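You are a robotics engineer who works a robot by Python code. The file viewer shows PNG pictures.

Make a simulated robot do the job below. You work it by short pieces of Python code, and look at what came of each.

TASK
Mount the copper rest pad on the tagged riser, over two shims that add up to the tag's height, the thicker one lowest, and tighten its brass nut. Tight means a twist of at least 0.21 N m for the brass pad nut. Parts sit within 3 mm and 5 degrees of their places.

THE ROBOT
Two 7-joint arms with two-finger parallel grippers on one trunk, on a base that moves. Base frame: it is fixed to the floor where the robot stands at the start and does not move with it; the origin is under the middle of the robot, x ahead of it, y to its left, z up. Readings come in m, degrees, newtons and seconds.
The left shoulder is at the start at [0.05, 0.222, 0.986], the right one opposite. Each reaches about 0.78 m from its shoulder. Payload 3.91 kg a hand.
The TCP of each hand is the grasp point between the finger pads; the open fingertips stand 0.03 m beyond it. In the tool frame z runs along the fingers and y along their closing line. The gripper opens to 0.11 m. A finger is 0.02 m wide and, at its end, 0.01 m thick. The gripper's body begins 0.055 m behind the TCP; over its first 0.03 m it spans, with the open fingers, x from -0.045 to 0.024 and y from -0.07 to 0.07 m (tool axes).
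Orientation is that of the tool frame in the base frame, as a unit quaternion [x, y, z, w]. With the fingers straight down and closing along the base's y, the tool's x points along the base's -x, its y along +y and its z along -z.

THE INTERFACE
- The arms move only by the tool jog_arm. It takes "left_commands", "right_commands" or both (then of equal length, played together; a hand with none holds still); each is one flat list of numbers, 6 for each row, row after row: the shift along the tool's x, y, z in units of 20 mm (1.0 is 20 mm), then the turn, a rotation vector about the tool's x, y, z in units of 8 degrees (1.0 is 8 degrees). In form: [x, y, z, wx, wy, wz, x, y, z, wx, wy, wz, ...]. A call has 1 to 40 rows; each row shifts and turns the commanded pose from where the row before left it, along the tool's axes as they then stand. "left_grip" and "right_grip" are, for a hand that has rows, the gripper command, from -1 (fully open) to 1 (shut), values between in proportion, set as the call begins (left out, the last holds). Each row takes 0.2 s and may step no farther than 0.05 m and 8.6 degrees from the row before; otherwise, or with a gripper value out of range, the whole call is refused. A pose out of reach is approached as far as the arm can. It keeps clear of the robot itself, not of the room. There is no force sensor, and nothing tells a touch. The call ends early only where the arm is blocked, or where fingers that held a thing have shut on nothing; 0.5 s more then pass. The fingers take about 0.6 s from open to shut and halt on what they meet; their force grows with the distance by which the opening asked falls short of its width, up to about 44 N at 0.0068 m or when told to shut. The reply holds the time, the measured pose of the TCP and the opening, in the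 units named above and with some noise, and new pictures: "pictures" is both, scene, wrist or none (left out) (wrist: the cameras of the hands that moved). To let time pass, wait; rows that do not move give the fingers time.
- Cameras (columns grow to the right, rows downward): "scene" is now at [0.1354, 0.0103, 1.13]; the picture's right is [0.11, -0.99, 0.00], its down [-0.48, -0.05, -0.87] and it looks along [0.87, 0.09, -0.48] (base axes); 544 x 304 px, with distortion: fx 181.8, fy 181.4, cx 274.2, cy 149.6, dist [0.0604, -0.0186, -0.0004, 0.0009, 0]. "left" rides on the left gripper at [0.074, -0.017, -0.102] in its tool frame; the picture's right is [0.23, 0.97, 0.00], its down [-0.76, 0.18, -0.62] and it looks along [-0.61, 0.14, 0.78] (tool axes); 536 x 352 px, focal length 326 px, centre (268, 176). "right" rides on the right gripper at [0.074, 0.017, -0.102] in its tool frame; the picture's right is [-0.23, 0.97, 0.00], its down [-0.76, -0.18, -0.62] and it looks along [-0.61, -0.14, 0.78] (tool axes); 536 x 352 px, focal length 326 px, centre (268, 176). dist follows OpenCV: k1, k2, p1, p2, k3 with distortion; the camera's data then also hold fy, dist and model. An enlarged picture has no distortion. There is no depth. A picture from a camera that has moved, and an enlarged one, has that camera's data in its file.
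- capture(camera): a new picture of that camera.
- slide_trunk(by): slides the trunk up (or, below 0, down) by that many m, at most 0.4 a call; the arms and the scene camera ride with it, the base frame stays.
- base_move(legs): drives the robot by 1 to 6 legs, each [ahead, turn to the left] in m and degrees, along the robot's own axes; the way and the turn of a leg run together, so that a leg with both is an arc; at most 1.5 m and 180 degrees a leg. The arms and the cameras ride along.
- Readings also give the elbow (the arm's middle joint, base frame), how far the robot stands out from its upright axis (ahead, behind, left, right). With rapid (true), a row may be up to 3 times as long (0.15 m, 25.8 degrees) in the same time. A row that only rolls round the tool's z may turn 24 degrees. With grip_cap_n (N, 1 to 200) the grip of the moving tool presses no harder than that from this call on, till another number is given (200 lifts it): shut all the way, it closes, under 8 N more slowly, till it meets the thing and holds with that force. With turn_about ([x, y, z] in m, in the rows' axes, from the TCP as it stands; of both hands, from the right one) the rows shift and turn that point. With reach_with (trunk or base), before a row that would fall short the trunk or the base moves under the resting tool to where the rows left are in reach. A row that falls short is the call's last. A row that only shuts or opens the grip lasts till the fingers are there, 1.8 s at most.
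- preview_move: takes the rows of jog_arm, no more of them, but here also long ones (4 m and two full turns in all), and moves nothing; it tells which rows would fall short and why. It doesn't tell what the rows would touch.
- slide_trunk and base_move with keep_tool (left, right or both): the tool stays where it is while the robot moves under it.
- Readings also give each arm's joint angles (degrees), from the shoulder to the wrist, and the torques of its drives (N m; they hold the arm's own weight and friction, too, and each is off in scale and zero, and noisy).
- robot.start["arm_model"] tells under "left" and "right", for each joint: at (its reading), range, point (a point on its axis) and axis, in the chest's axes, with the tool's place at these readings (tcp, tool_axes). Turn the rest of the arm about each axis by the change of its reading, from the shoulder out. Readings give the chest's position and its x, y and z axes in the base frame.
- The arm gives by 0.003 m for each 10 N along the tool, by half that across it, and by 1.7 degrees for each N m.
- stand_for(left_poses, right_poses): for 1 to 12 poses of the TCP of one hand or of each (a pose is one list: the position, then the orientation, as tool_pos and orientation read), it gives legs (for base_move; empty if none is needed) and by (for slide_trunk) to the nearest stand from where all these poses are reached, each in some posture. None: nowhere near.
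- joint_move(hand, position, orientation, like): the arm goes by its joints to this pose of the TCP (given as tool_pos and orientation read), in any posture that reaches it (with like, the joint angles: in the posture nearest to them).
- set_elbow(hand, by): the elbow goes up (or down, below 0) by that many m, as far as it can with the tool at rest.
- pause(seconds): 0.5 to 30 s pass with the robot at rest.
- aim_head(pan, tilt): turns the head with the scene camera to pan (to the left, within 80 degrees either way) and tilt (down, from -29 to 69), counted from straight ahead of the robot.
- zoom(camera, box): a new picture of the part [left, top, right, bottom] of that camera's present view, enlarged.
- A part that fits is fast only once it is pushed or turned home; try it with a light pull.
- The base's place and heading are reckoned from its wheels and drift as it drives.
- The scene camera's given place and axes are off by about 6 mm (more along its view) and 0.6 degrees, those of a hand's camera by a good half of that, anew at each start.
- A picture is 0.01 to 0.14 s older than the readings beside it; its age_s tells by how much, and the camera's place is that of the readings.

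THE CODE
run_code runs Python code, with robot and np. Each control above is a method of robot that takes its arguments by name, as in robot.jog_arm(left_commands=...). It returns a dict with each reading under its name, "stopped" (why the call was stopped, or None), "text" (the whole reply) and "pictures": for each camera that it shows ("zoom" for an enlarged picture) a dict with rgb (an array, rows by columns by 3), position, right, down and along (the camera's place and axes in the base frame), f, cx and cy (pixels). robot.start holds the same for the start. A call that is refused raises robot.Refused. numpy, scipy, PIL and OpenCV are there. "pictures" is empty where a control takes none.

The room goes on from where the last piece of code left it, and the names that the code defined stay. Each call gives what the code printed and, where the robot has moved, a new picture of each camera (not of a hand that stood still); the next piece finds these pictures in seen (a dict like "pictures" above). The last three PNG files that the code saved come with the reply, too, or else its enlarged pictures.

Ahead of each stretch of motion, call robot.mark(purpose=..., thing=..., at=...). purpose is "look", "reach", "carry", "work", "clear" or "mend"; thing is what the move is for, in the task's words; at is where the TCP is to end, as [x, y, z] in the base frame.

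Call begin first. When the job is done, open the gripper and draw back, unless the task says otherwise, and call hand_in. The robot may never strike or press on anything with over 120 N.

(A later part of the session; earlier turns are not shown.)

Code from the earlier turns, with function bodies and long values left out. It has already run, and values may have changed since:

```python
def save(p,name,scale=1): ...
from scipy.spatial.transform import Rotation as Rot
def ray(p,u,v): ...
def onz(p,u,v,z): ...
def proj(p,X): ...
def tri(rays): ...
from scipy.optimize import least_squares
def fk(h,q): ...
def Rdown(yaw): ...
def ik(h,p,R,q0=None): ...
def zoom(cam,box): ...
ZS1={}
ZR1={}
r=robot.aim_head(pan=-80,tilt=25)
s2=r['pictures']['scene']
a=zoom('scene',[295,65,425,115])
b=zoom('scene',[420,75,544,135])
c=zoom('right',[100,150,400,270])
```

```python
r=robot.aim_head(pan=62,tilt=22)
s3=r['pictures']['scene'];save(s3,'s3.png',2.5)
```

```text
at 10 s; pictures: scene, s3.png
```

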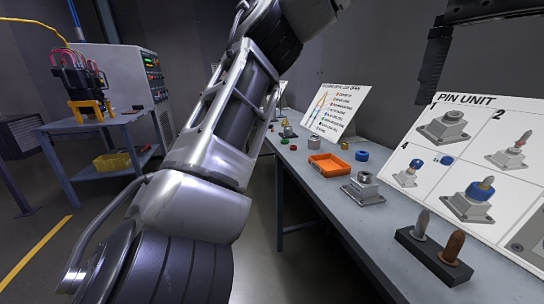

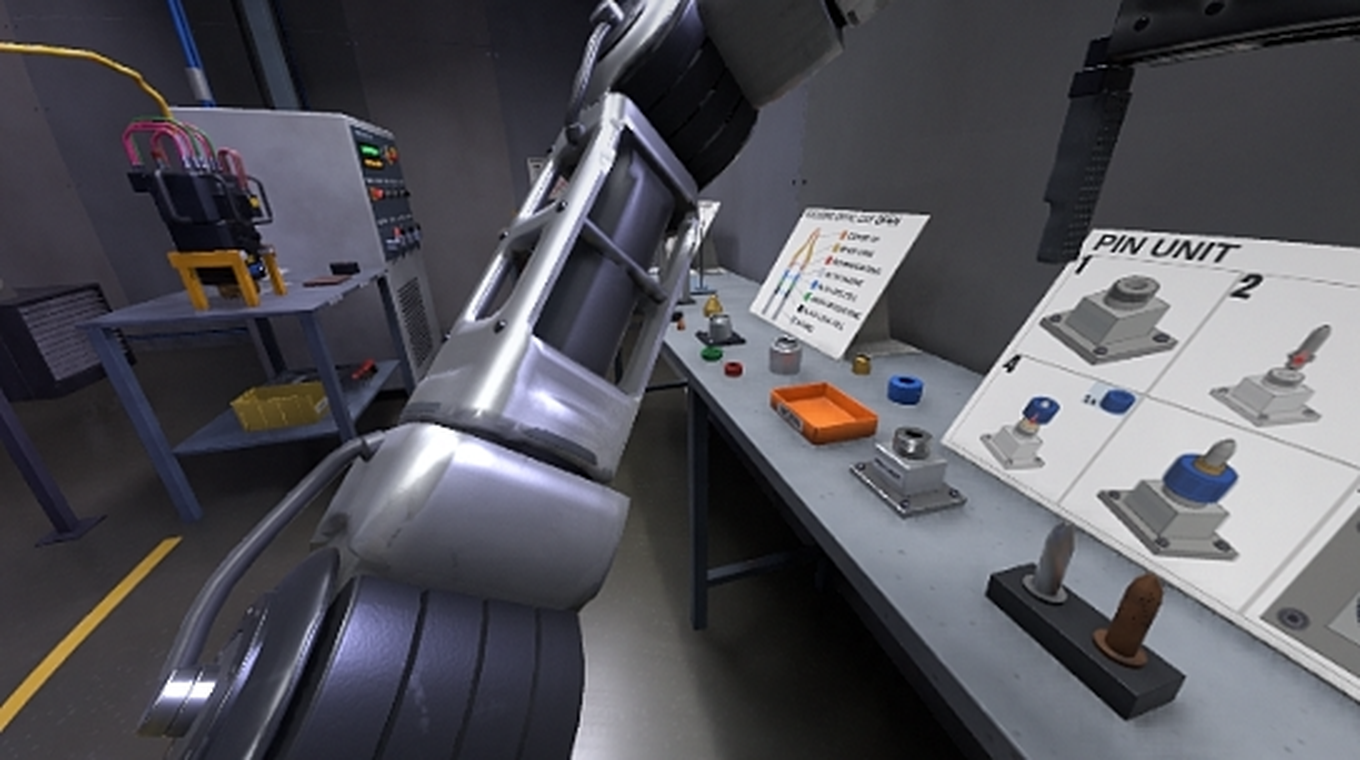

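```python
a=zoom('scene',[300,125,380,175]);b=zoom('scene',[255,100,335,155]);c=zoom('scene',[30,85,165,140])
save(a,'a.png',2);save(b,'b.png',2);save(c,'c.png',2)
```

```text
at 10 s; pictures: a.png, b.png, c.png
```

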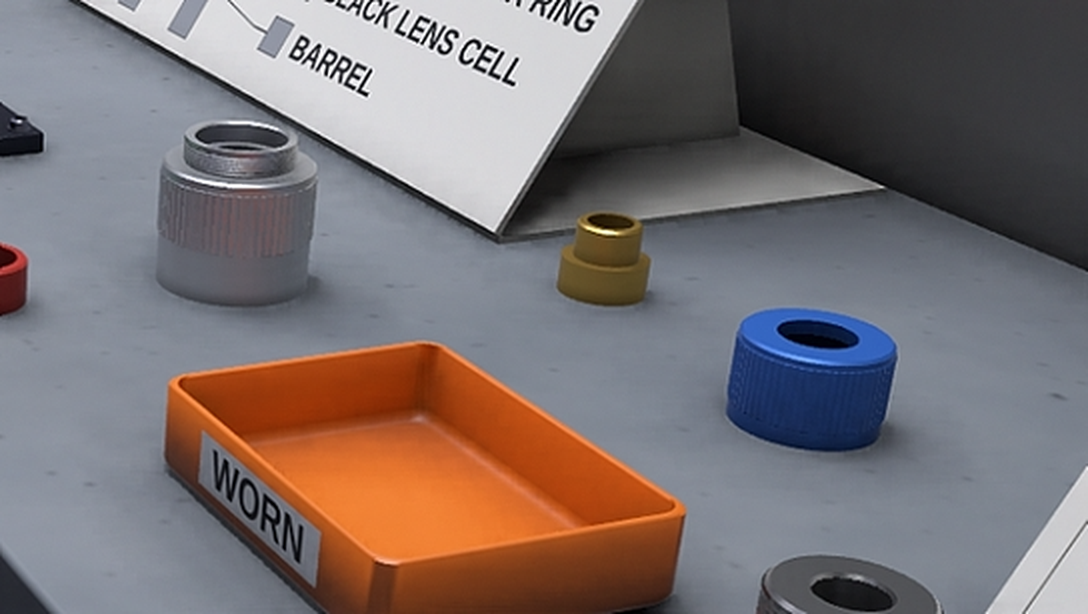

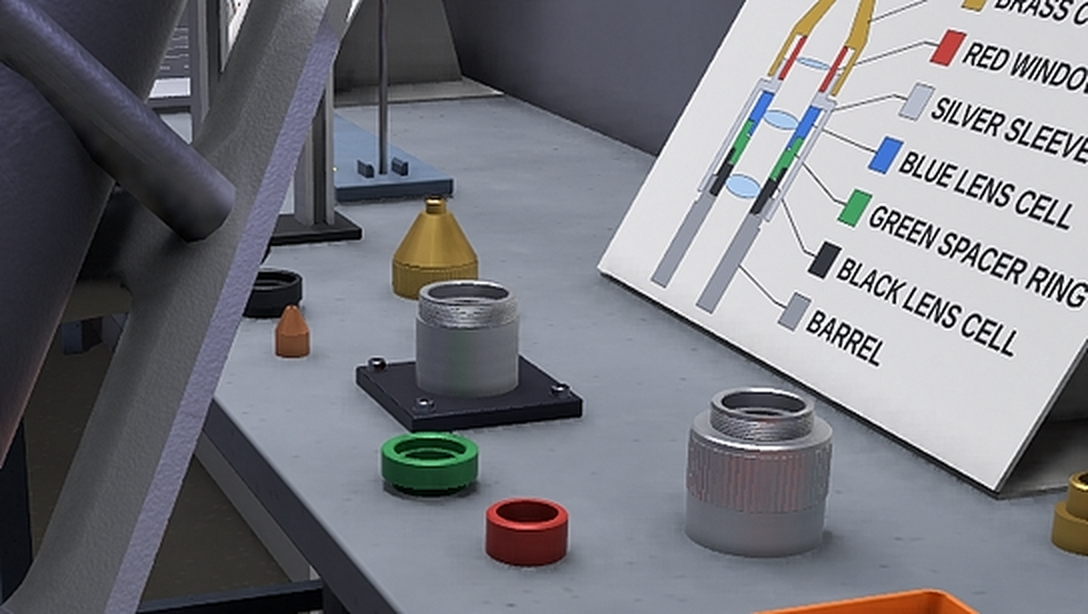

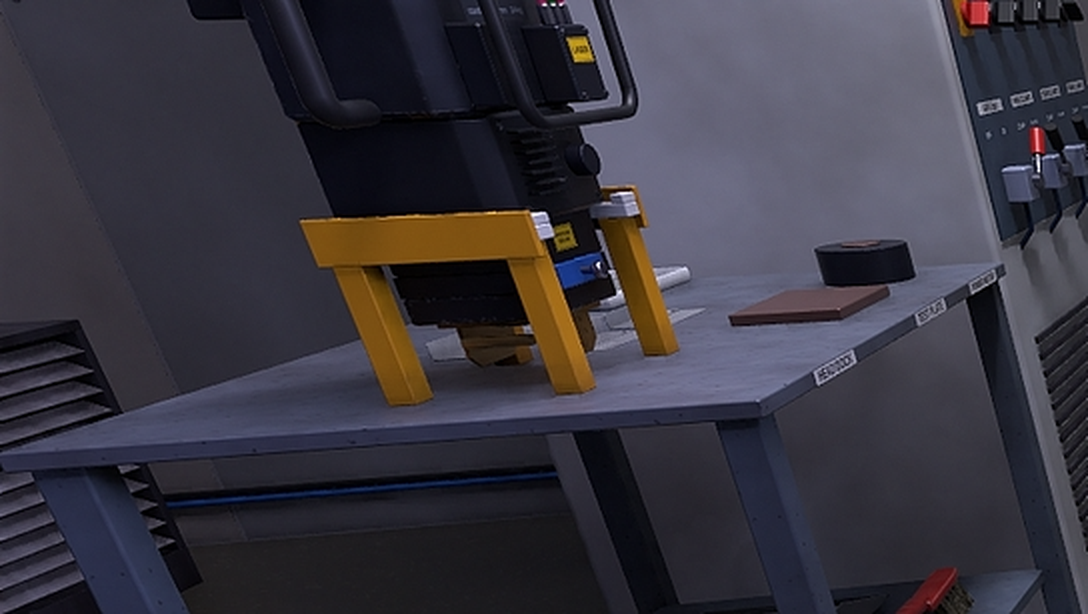

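```python
robot.mark(purpose='look',thing='tagged riser and shims',at=list(r['right_tool_pos']))
r=robot.aim_head(pan=-16,tilt=41)
for i in range(6):
    c=robot.capture(camera='right');p=c['pictures']['right']
    print(p['position'],p['right'],p['down'],p['along'],p['f'],p['cx'],p['cy'],c.get('right_tool_pos'),c.get('right_orientation'))
print(c['text'])
print(r['text'])
print({k:v for k,v in ZR1['riser'].items() if k!='rgb'})
save(ZS1['rack'],'a.png',2);save(ZR1['rack'],'b.png',2);save(ZS1['pad'],'c.png',2)
```

```text
[0.7909 0.1187 1.267 ] [ 0.2256  0.9742 -0.0008] [ 0.7623 -0.176   0.6228] [ 0.6066 -0.1411 -0.7824] 325.5 268.0 176.0 None None
[0.7909 0.1187 1.267 ] [ 0.2256  0.9742 -0.0008] [ 0.7623 -0.176   0.6228] [ 0.6066 -0.1411 -0.7824] 325.5 268.0 176.0 None None
[0.7909 0.1187 1.267 ] [ 0.2256  0.9742 -0.0008] [ 0.7623 -0.176   0.6228] [ 0.6066 -0.1411 -0.7824] 325.5 268.0 176.0 None None
[0.7909 0.1187 1.267 ] [ 0.2256  0.9742 -0.0008] [ 0.7623 -0.176   0.6228] [ 0.6066 -0.1411 -0.7824] 325.5 268.0 176.0 None None
[0.7909 0.1187 1.267 ] [ 0.2256  0.9742 -0.0008] [ 0.7623 -0.176   0.6228] [ 0.6066 -0.1411 -0.7824] 325.5 268.0 176.0 None None
[0.7909 0.1187 1.267 ] [ 0.2256  0.9742 -0.0008] [ 0.7623 -0.176   0.6228] [ 0.6066 -0.1411 -0.7824] 325.5 268.0 176.0 None None
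taken
t: 11.8
left_tool_pos: [0.9054, 0.3488, 1.1311]
left_orientation: [-0.002, 1.0, 0.0, 0.0]
left_width: 0.1099
left_joint angles: [140.4, 32.6, -96.3, 82.2, -48.7, 115.2, -123.1]
left_joint torques: [8.87, -0.44, 5.52, -2.23, 0.05, 0.06, -0.13]
left_elbow: [0.7532, 0.5536, 1.1866]
right_tool_pos: [0.8645, 0.102, 1.1653]
right_orientation: [-0.001, 1.0, 0.001, 0.0]
right_width: 0.1099
right_joint angles: [145.5, 21.5, -94.1, 77.1, -40.4, 115.2, -114.6]
right_joint torques: [8.16, 0.3, 3.47, -3.5, -0.04, 0.04, 0.01]
right_elbow: [0.7479, -0.1241, 1.2176]
trunk travel left (down, up): [-0.228, 0.254]
robot x, y, heading: [0.538, 0.1913, 0.2]
stands out: [0.418, 0.293, 0.432, 0.377]
chest position: [0.5358, 0.1881, 0.9857]
chest axes: [[1.0, 0.0011, 0.0], [-0.0011, 1.0, 0.0], [0.0, 0.0, 1.0]]
head pan, tilt: [-16.0, 40.9]
{'position': array([0.7909, 0.1187, 1.267 ]), 'right': array([ 0.2256,  0.9742, -0.0009]), 'down': array([ 0.7623, -0.1759,  0.6228]), 'along': array([ 0.6066, -0.1412, -0.7824]), 'f': 1507.4, 'cx': 328.2, 'cy': 620.6, 'age_s': 0.133, '_r': {'stopped': None, '4.63 times; it has an f, cx and cy of its own': ''}}
at 12 s; pictures: scene, a.png, b.png, c.png
```

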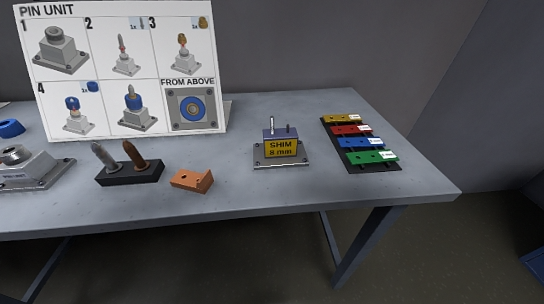

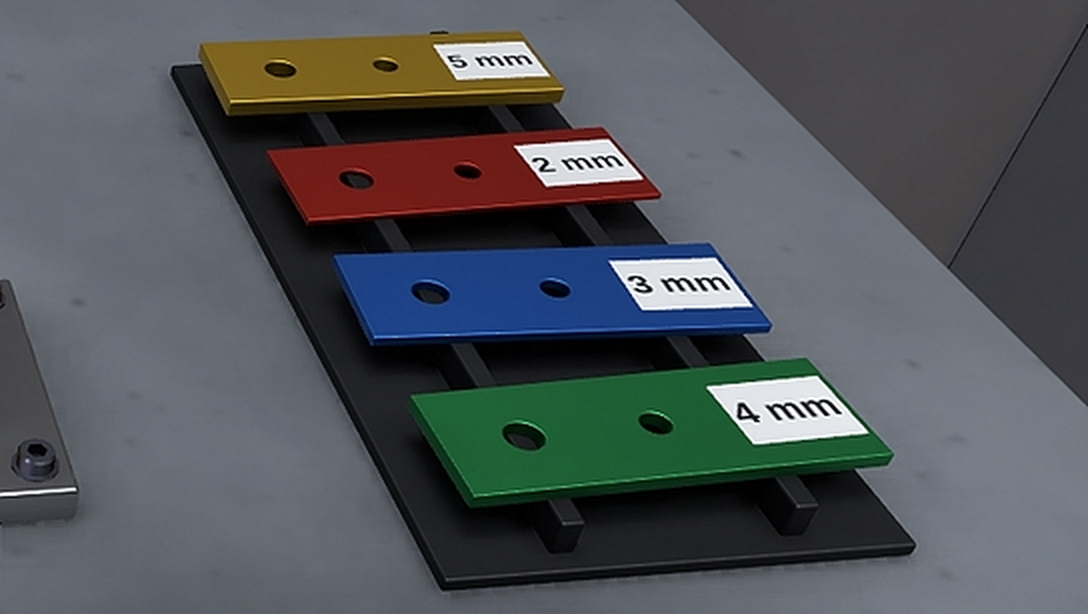

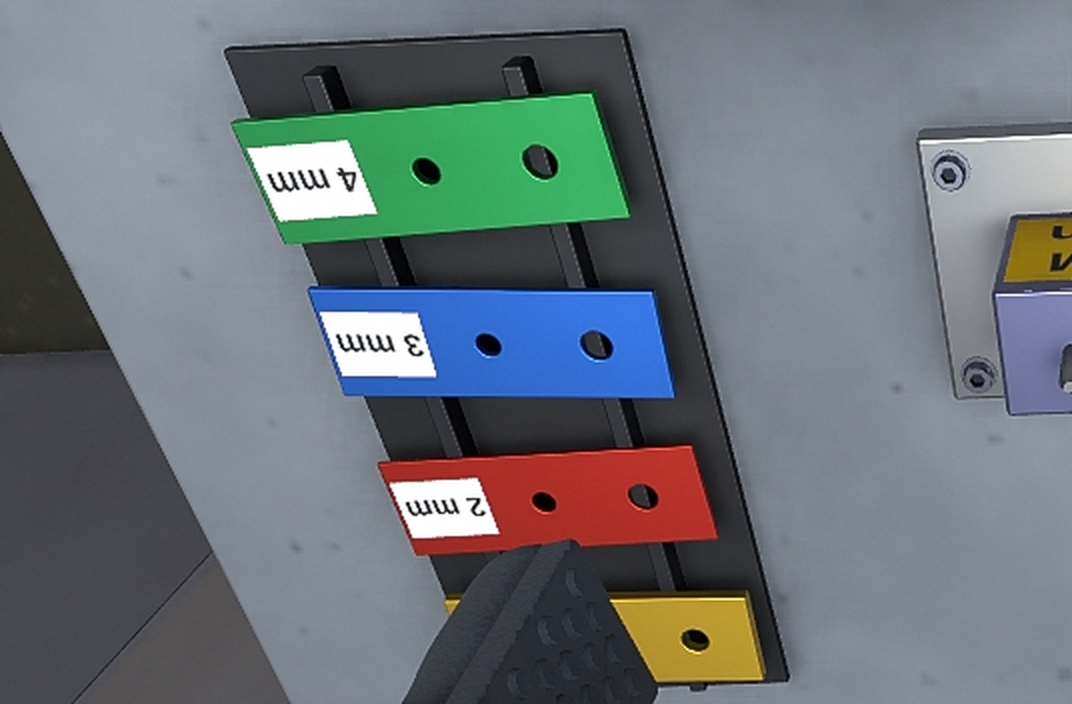

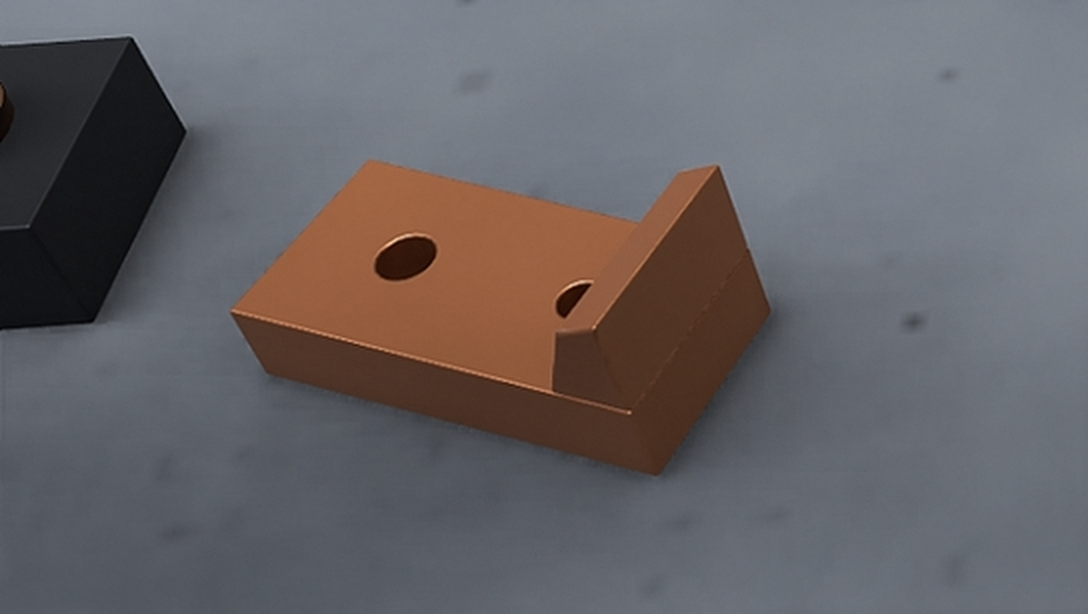

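```python
OBS=[]  # (cam, pic, name, u, v)
def add(cam,p,d,sc=2):
    for k,(u,v) in d.items(): OBS.append((cam,{kk:vv for kk,vv in p.items() if kk!='rgb'},k,u/sc,v/sc))
add('scene',ZS1['riser'],dict(stud=(447,58),dowel=(604,133),bFL=(304,512),bFR=(773,478),bBL=(296,330),bBR=(718,303)))
add('right',ZR1['riser'],dict(stud=(654,652),dowel=(410,592),bFL=(884,152),bFR=(176,184),bBL=(881,552),bBR=(232,580)))
add('scene',ZS1['rack'],dict(yB=(280,68),yS=(385,64),rB=(356,178),rS=(467,170),uB=(430,292),uS=(555,288),gB=(523,435),gS=(655,422)))
add('right',ZR1['rack'],dict(gB=(540,161),gS=(426,170),uB=(596,345),uS=(488,344),rB=(643,496),rS=(544,502),yB=(695,640)))
P={}
for n in sorted({o[2] for o in OBS}):
    rs=[ray(o[1],o[3],o[4]) for o in OBS if o[2]==n]
    if len(rs)>1:
        P[n],e=tri(rs);print(n,P[n],np.array(e))
zy=P['yB'][2]
cs=[onz(ZS1['rack'],u/2,v/2,zy) for u,v in [(199,44),(522,32),(565,88),(229,100)]]
print(np.array(cs),[np.linalg.norm(cs[i]-cs[(i+1)%4]) for i in range(4)],np.mean(cs,0))
d=cs[0]+cs[3]-cs[1]-cs[2];print('yaw',np.degrees(np.arctan2(d[1],d[0]))-90)
print(onz(ZS1['rack'],280/2,68/2,zy),onz(ZS1['rack'],385/2,64/2,zy))
d=P['bFL']+P['bBL']-P['bFR']-P['bBR'];print('riser yaw',np.degrees(np.arctan2(d[1],d[0]))-90)
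a=zoom('right',[70,120,190,199]);b=zoom('right',[345,70,465,149])
FZ=(a,b)
save(a,'a.png',2);save(b,'b.png',2);save(ZR1['pad'],'c.png',2)
```

```text
bBL [1.0037 0.1081 0.8303] [0.0029 0.0029]
bBR [0.9846 0.0062 0.8313] [0.0013 0.0013]
bFL [0.9432 0.1194 0.8281] [0.0026 0.0026]
bFR [0.924  0.0172 0.8295] [0.0012 0.0012]
dowel [0.9592 0.0482 0.9047] [0.002 0.002]
gB [ 0.8922 -0.091   0.8352] [0.0003 0.0003]
gS [ 0.887  -0.1227  0.8361] [0.0006 0.0006]
rB [ 0.9959 -0.1089  0.8364] [0.0002 0.0002]
rS [ 0.9905 -0.1406  0.8367] [0.0002 0.0002]
stud [0.9649 0.0801 0.9243] [0.0023 0.0023]
uB [ 0.9457 -0.1005  0.8354] [0. 0.]
uS [ 0.9377 -0.1316  0.8361] [0.0005 0.0005]
yB [ 1.0491 -0.1139  0.8406] [0.0004 0.0004]
[[ 1.0688 -0.0963  0.8406]
 [ 1.0478 -0.1973  0.8406]
 [ 1.0156 -0.1898  0.8406]
 [ 1.037  -0.0898  0.8406]] [np.float64(0.10315601488074796), np.float64(0.03310421855717918), np.float64(0.10220759918698807), np.float64(0.0324898334535235)] [ 1.0423 -0.1433  0.8406]
yaw -11.916144628182323
[ 1.0492 -0.1134  0.8406] [ 1.0425 -0.1454  0.8406]
riser yaw -10.631493980442215
at 12 s; pictures: a.png, b.png, c.png
```

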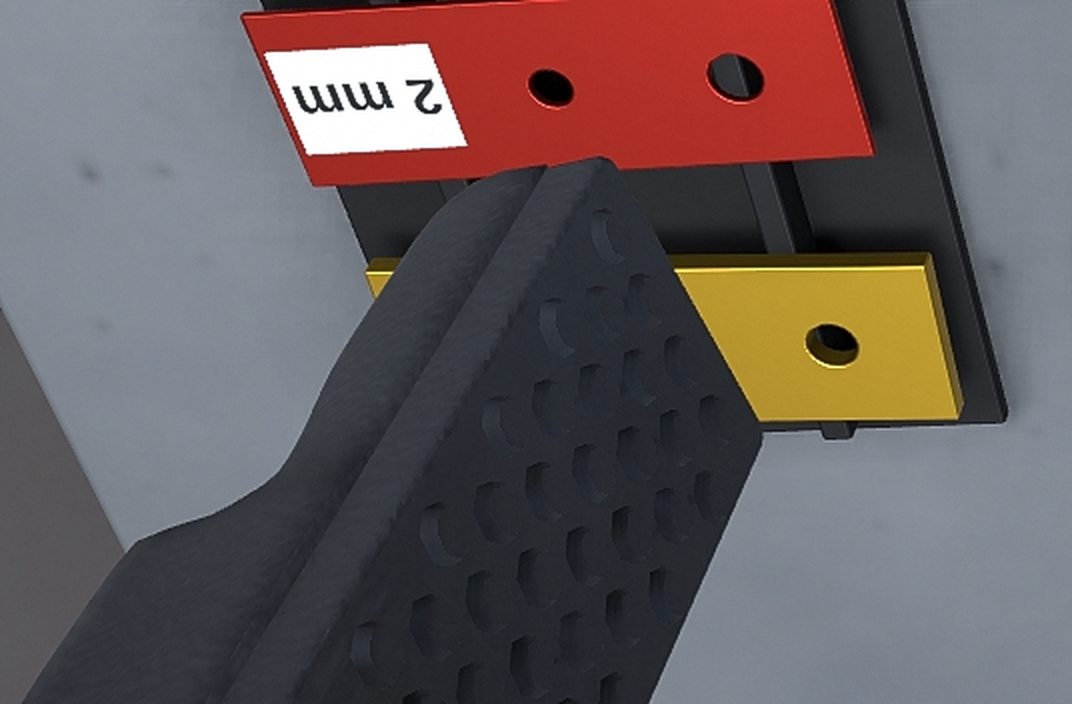

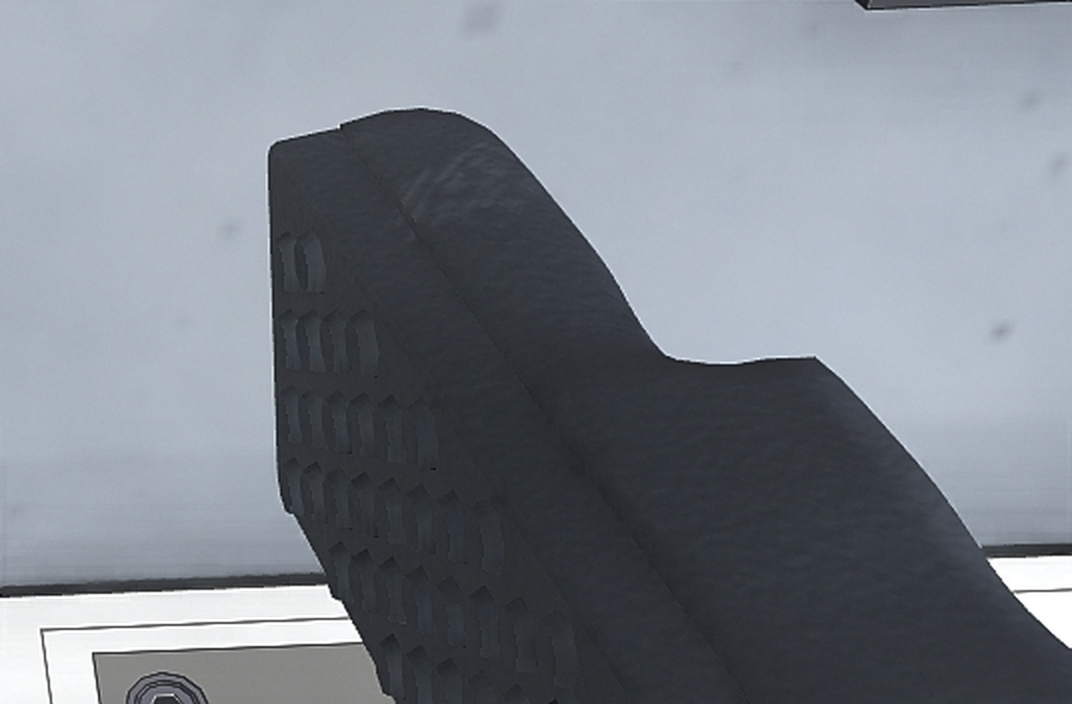

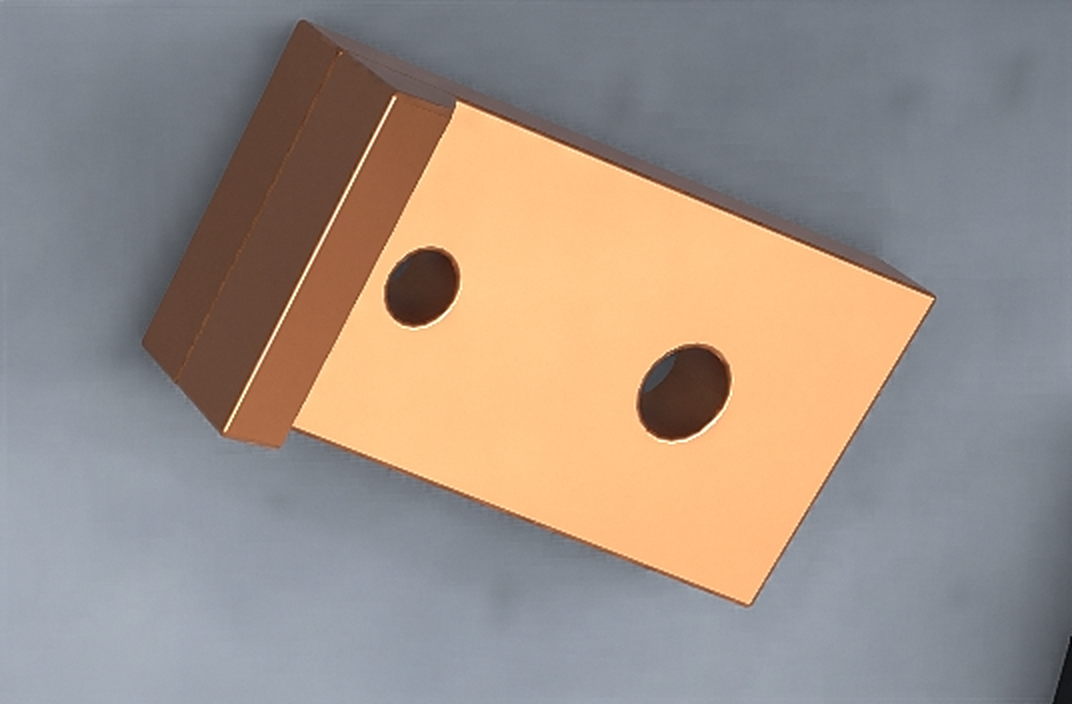

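```python
ST={'r':r}
MOUNT=[]
def Rcam(p): 
    M=np.stack([p['right'],p['down'],p['along']],1);U,_,Vt=np.linalg.svd(M);return U@Vt
def pose(h='right'):
    r=ST['r'];return np.array(r[h+'_tool_pos']),Rot.from_quat(r[h+'_orientation']).as_matrix()
def note_mount():
    p=robot.capture(camera='right')['pictures']['right'];t,R=pose()
    MOUNT.append((R.T@(p['position']-t),R.T@Rcam(p)))
note_mount();print(MOUNT[-1])
def yaw_of(R): return np.degrees(np.arctan2(R[1,1],R[0,1]))-90
def rows_from(p0,R0,poses):
    out=[]
    for p,R in poses:
        out+=list(R0.T@(p-p0)/0.02)+list(np.degrees(Rot.from_matrix(R0.T@R).as_rotvec())/8);p0,R0=p,R
    return [float(x) for x in out]
def ease(n):
    t=np.arange(1,n+1)/n
    return 0.35*t+0.65*(3*t**2-2*t**3)
def line(p0,R0,p1,R1,step=0.03,astep=7.5,nmin=2):
    w=Rot.from_matrix(R0.T@R1).as_rotvec()
    n=int(max(nmin,np.ceil(1.33*np.linalg.norm(p1-p0)/step),np.ceil(1.33*np.degrees(np.linalg.norm(w))/astep)))
    return [(p0+(p1-p0)*s,R0@Rot.from_rotvec(w*s).as_matrix()) for s in ease(n)]
CMD={'right':pose()}
def play(poses,grip=None,cap=None,quiet=False,**kw):
    rows=rows_from(*CMD['right'],poses)
    if grip is not None: kw['right_grip']=float(grip)
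    if cap is not None: kw['grip_cap_n']=cap
    r=robot.jog_arm(right_commands=rows,**kw);ST['r']=r
    CMD['right']=poses[-1];p,R=pose()
    if not quiet or r['stopped']:
        print('t',r['t'],'stopped',r['stopped'],'pos',p,'err mm',((p-poses[-1][0])*1000).round(1),'rot err',np.degrees(Rot.from_matrix(R@poses[-1][1].T).as_rotvec()).round(2),'w',r['right_width'],'\n  q',r['right_joint angles'],'tau',r['right_joint torques'],'chest',r['chest position'])
    return r
def goto(p,R,step=0.03,astep=7.5,nmin=2,**kw):
    return play(line(*CMD['right'],np.array(p,float),R,step,astep,nmin),**kw)
def gw(w): return 1-2*w/0.11
t,R=pose()
for k,sy in ((0,-1),(1,1)):
    print(proj(FZ[k],[t+R@np.array([sx*0.01,sy*0.055,0.03]) for sx in (1,-1)])*2)
robot.mark(purpose='reach',thing='5 mm shim',at=[1.042,-0.143,0.863])
r=goto([0.945,-0.005,1.02],Rdown(-8),step=0.04)
```

```text
(array([ 0.0736,  0.0171, -0.1017]), array([[-0.2275, -0.762 , -0.6063],
       [ 0.9738, -0.1763, -0.1439],
       [ 0.0027, -0.6232,  0.7821]]))
[[709.2465  99.674 ]
 [867.8371 398.6664]]
[[418.911   85.4993]
 [417.661  454.049 ]]
t 13.7 stopped None pos [ 0.9467 -0.0037  1.0215] err mm [1.7 1.3 1.5] rot err [-0.01 -0.11  0.2 ] w 0.1099 
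  q [135.5, 40.9, -108.8, 94.9, -55.8, 99.8, -120.9] tau [10.03, -2.31, 5.01, -2.77, -0.12, -0.02, 0.05] chest [0.5357, 0.1881, 0.9857]
at 14 s; pictures: scene, right
```

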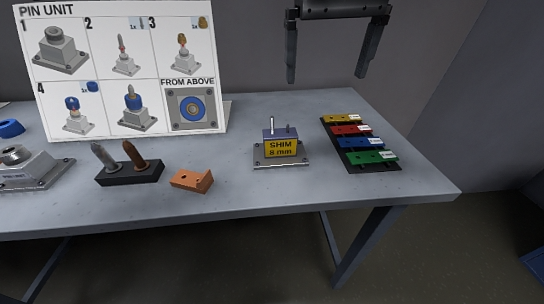

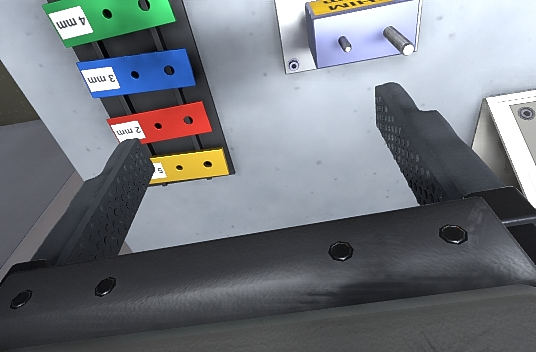

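```python
def zat(cam,X,w):
    p=robot.capture(camera=cam)['pictures'][cam];u,v=proj(p,X).mean(0);Hh,W=p['rgb'].shape[:2];h=w*Hh/W
    u=np.clip(u,w/2,W-w/2);v=np.clip(v,h/2,Hh-h/2)
    return zoom(cam,[u-w/2,v-h/2,u+w/2,v+h/2])
note_mount();print(MOUNT[-1])
Z2=[zoom('right',[280,0,425,95]),zoom('right',[85,0,265,118]),zoom('right',[125,105,245,184])]
for p,n in zip(Z2,'abc'): save(p,n+'.png',2)
```

```text
(array([ 0.075 ,  0.0166, -0.1004]), array([[-0.227 , -0.7613, -0.6074],
       [ 0.9739, -0.1775, -0.1415],
       [-0.0001, -0.6237,  0.7817]]))
at 14 s; pictures: a.png, b.png, c.png
```

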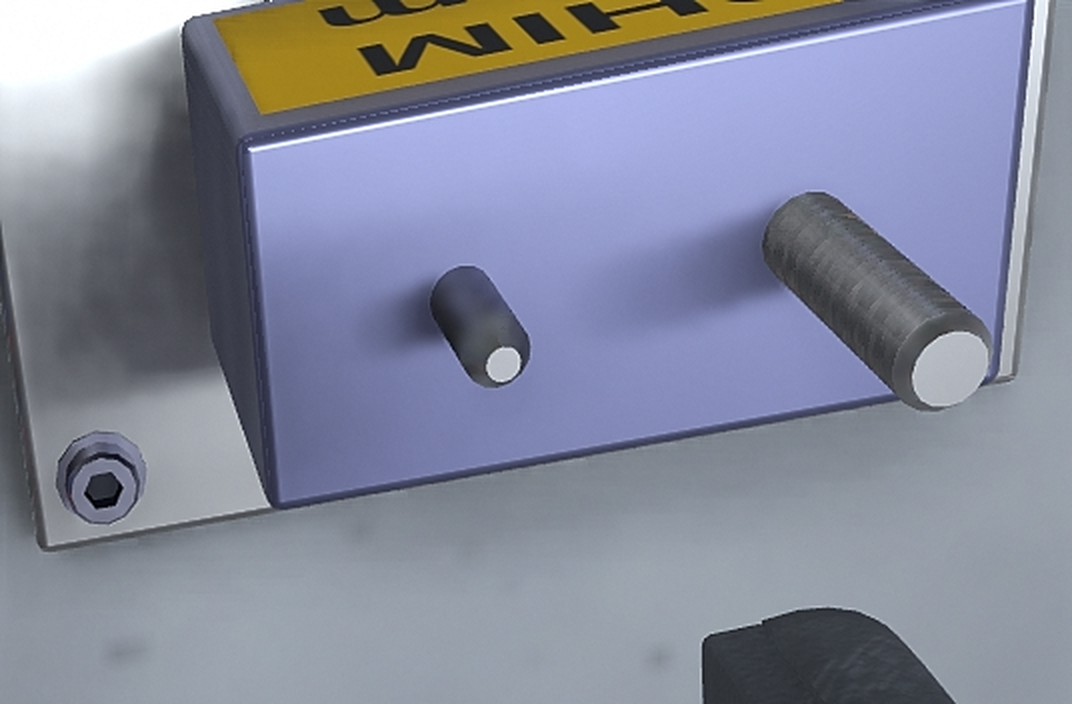

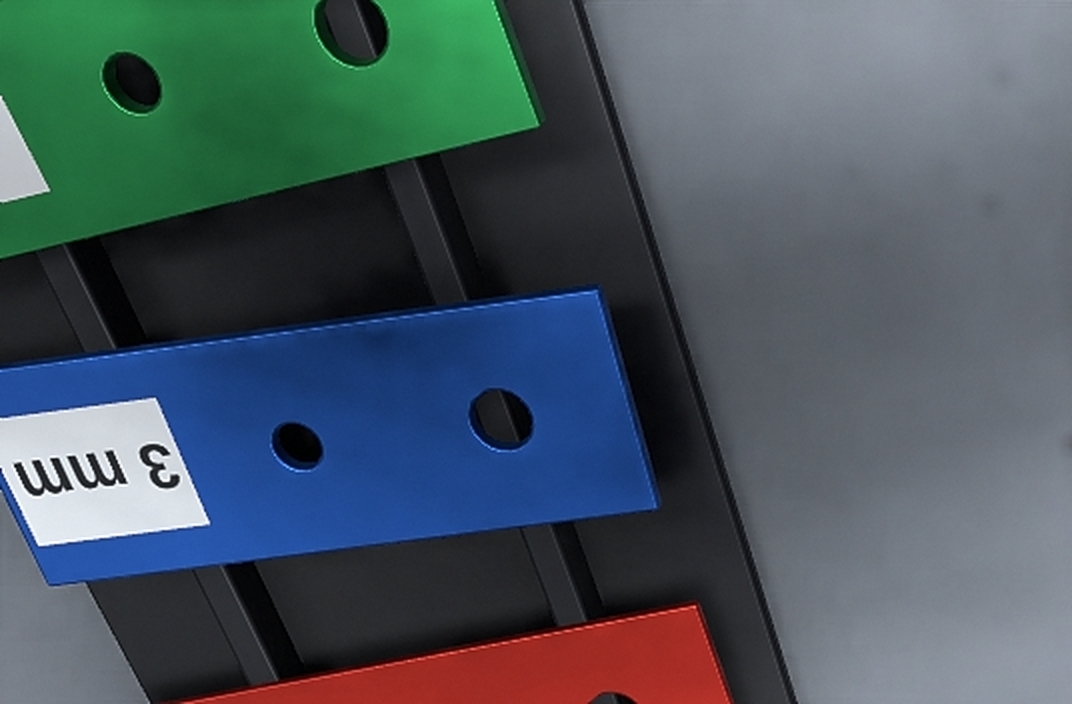

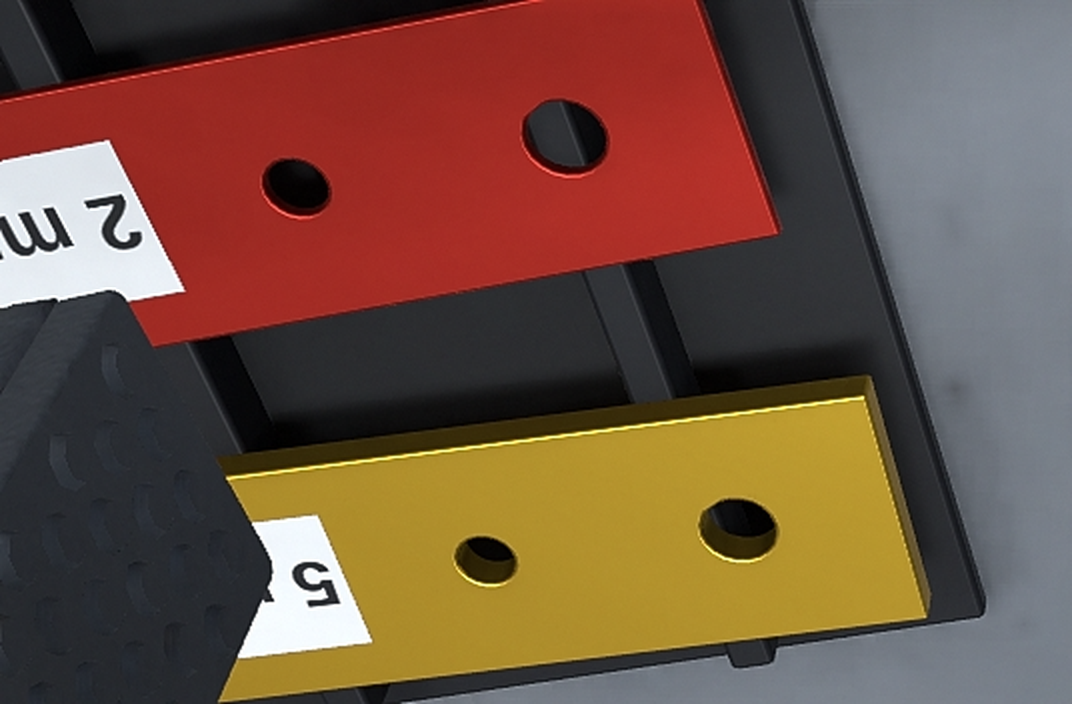

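```python
add('right',Z2[0],dict(stud=(950.5,368.5),dowel=(503.5,364.5),bBR=(103.5,489.5)))
add('right',Z2[1],dict(gS=(132,83),gB=(351.5,29.5),uS=(297.5,446.5),uB=(501.5,419.5)))
add('right',Z2[2],dict(rS=(296.5,188),rB=(565,138.5),yS=(486,561.5),yB=(738.5,530.5)))
sa,st=0.227,0.6232;ca,ct=np.sqrt(1-sa*sa),np.sqrt(1-st*st)
MR=np.stack([[-sa,ca,0],[-ct*ca,-ct*sa,-st],[-st*ca,-st*sa,ct]],1);Mt=np.array([0.0736,0.017,-0.1017])
def toolpose(p):
    R=Rcam(p)@MR.T;return np.array(p['position'])-R@Mt,R
def now(): return toolpose(robot.capture(camera='right')['pictures']['right'])
FO=[(FZ[0],(1,-1),(607,153)),(FZ[0],(-1,-1),(764,437)),(FZ[1],(1,1),(268,144)),(FZ[1],(-1,1),(278,510))]
CAL={'right':np.zeros(7),'scene':np.zeros(7)}
def corr(p,cam,c=None):
    c=CAL[cam] if c is None else c
    R0=Rcam(p);R=R0@Rot.from_rotvec(c[3:6]).as_matrix();q=dict(p)
    q['position']=np.array(p['position'])+R0@c[:3];q['right'],q['down'],q['along']=R.T;q['f']=p['f']*(1+c[6])
    return q
TOBS=[] # points riding with the tool: (cam,pic,toolpose,name,u,v)
def ba(verbose=True,fw=1.0,extra=None):
    names=[n for n in sorted({o[2] for o in OBS}) if sum(o[2]==n for o in OBS)>1]
    for n in names:
        if n not in P: P[n]=tri([ray(corr(o[1],o[0]),o[3],o[4]) for o in OBS if o[2]==n])[0]
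    ob=[o for o in OBS if o[2] in names];tn=sorted({o[3] for o in TOBS})
    for n in tn: P.setdefault(n,np.array([0,0,0.025]))
    alln=names+tn
    def f(x,parts=False):
        C={'right':x[:7],'scene':x[7:14]};hx,zt=x[14:16];X=dict(zip(alln,x[16:].reshape(-1,3)))
        r1=[(proj(corr(o[1],o[0],C[o[0]]),X[o[2]])[0]-[o[3],o[4]])/0.6 for o in ob]
        r1+=[(proj(corr(o[1],o[0],C[o[0]]),o[2][0]+o[2][1]@X[o[3]])[0]-[o[4],o[5]])/0.6 for o in TOBS]
        r2=[]
        for p,(sx,sy),uv in FO:
            t,R=toolpose(p);r2.append((proj(corr(p,'right',C['right']),t+R@np.array([sx*hx,sy*0.05495,zt]))[0]-np.array(uv)/2)/3*fw)
        pr=np.r_[x[:3]/0.004,x[3:6]/0.007,x[6]/0.005,x[7:10]/0.007,x[10:13]/0.011,x[13]/0.005,(hx-0.01)/0.001,(zt-0.03)/0.001]
        ex=extra(X) if extra else []
        if parts: return r1,r2,pr
        return np.r_[np.ravel(r1),np.ravel(r2),pr,ex]
    x0=np.r_[CAL['right'],CAL['scene'],0.01,0.03,np.ravel([P[n] for n in alln])]
    s=least_squares(f,x0,x_scale=0.001);x=s.x;sd=np.sqrt(np.diag(np.linalg.inv(s.jac.T@s.jac)))
    CAL['right'],CAL['scene']=x[:7].copy(),x[7:14].copy()
    for n,X in zip(alln,x[16:].reshape(-1,3)): P[n]=X
    r1,r2,pr=f(x,True)
    print('cost',round(s.cost,1),'rms px',np.sqrt(np.mean(np.square(r1))).round(2)*0.6,'fing',np.round(np.ravel(r2)*3,1),'hx,zt',x[14:16])
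    for k,i in(('right',0),('scene',7)): print(k,(x[i:i+3]*1e3).round(2),np.degrees(x[i+3:i+6]).round(2),x[i+6].round(4),'sd',(sd[i:i+3]*1e3).round(2),np.degrees(sd[i+3:i+6]).round(2),sd[i+6].round(4))
    for o,rr in zip(ob+[(o[0],0,o[3]) for o in TOBS],r1):
        if np.abs(rr).max()>2.5: print('  big',o[0],o[2],(rr*0.6).round(1))
    if verbose:
        for n,e in zip(alln,sd[16:].reshape(-1,3)):
            if verbose is True or n in verbose: print(n,P[n],(e*1e3).round(2))
ba(fw=0.001,verbose=['stud','yB']);ba()
print(now(),CMD['right'])
```

```text
cost 8.3 rms px 0.216 fing [ 0. -0.  0. -0.  0. -0.  0. -0.] hx,zt [0.01 0.03]
right [ 2.27  1.54 -0.26] [0.46 0.5  0.15] -0.0019 sd [3.35 3.45 3.45] [0.18 0.16 0.3 ] 0.0044
scene [ 1.67 -0.89  6.49] [-0.27 -0.51  0.45] 0.0044 sd [3.4  3.76 3.79] [0.37 0.2  0.31] 0.0047
stud [0.9642 0.0838 0.9229] [3.54 3.42 3.58]
yB [ 1.0502 -0.1089  0.8354] [3.63 3.41 4.33]
cost 10.4 rms px 0.216 fing [-1.2 -2.1  1.2  2.5  0.5  2.1 -0.3 -2.7] hx,zt [0.01 0.03]
right [ 4.14 -1.09 -1.94] [0.44 0.61 0.03] -0.0013 sd [0.34 0.66 1.04] [0.09 0.11 0.15] 0.0043
scene [0.25 0.95 4.78] [-0.31 -0.65  0.36] 0.0041 sd [1.04 2.58 2.25] [0.36 0.15 0.19] 0.0047
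bBL [0.9985 0.1158 0.832 ] [0.89 0.73 1.69]
bBR [0.9803 0.0156 0.8317] [0.58 0.38 1.55]
bFL [0.9375 0.1269 0.8322] [0.74 0.72 1.57]
bFR [0.9195 0.0265 0.8318] [0.56 0.45 1.6 ]
dowel [0.9562 0.0554 0.9029] [0.45 0.35 1.27]
gB [ 0.8901 -0.081   0.8343] [0.31 0.5  1.65]
gS [ 0.8852 -0.1124  0.8345] [0.29 0.63 1.7 ]
rB [ 0.9946 -0.1001  0.8322] [0.76 0.7  2.03]
rS [ 0.9894 -0.1316  0.8321] [0.76 0.92 2.12]
stud [0.962  0.0869 0.9227] [0.48 0.43 1.22]
uB [ 0.9434 -0.0907  0.8332] [0.45 0.54 1.75]
uS [ 0.9361 -0.1219  0.833 ] [0.43 0.7  1.81]
yB [ 1.0487 -0.1057  0.8348] [1.37 1.   2.47]
yS [ 1.042  -0.1371  0.8346] [1.39 1.27 2.57]
(array([ 0.9453, -0.004 ,  1.0203]), array([[-0.9908,  0.1357,  0.0026],
       [ 0.1357,  0.9908, -0.0003],
       [-0.0026,  0.0001, -1.    ]])) (array([ 0.945, -0.005,  1.02 ]), array([[-0.9903,  0.1392, -0.    ],
       [ 0.1392,  0.9903, -0.    ],
       [-0.    , -0.    , -1.    ]]))
at 14 s; pictures: none, as the robot has not moved
```

```python
r=goto([1.0425,-0.135,0.888],Rdown(-12),step=0.04)
print(now())
Z3=[zoom('right',[120,60,290,172]),zoom('right',[230,30,400,142]),zat('scene',[1.0425,-0.135,0.85],90)]
for p,n in zip(Z3,'abc'): save(p,n+'.png',2)
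```

```text
t 15.7 stopped None pos [ 1.0416 -0.1345  0.8887] err mm [-0.9  0.5  0.7] rot err [ 0.22 -0.14  0.07] w 0.1099 
  q [118.4, 48.7, -117.2, 79.2, -71.0, 88.5, -142.2] tau [12.3, -3.13, 5.47, -1.66, -0.14, -0.02, 0.07] chest [0.5358, 0.1885, 0.9861]
(array([ 1.0411, -0.1351,  0.8885]), array([[-0.9783,  0.2071,  0.    ],
       [ 0.2071,  0.9783,  0.0013],
       [ 0.0003,  0.0013, -1.    ]]))
at 16 s; pictures: scene, right, a.png, b.png, c.png
```

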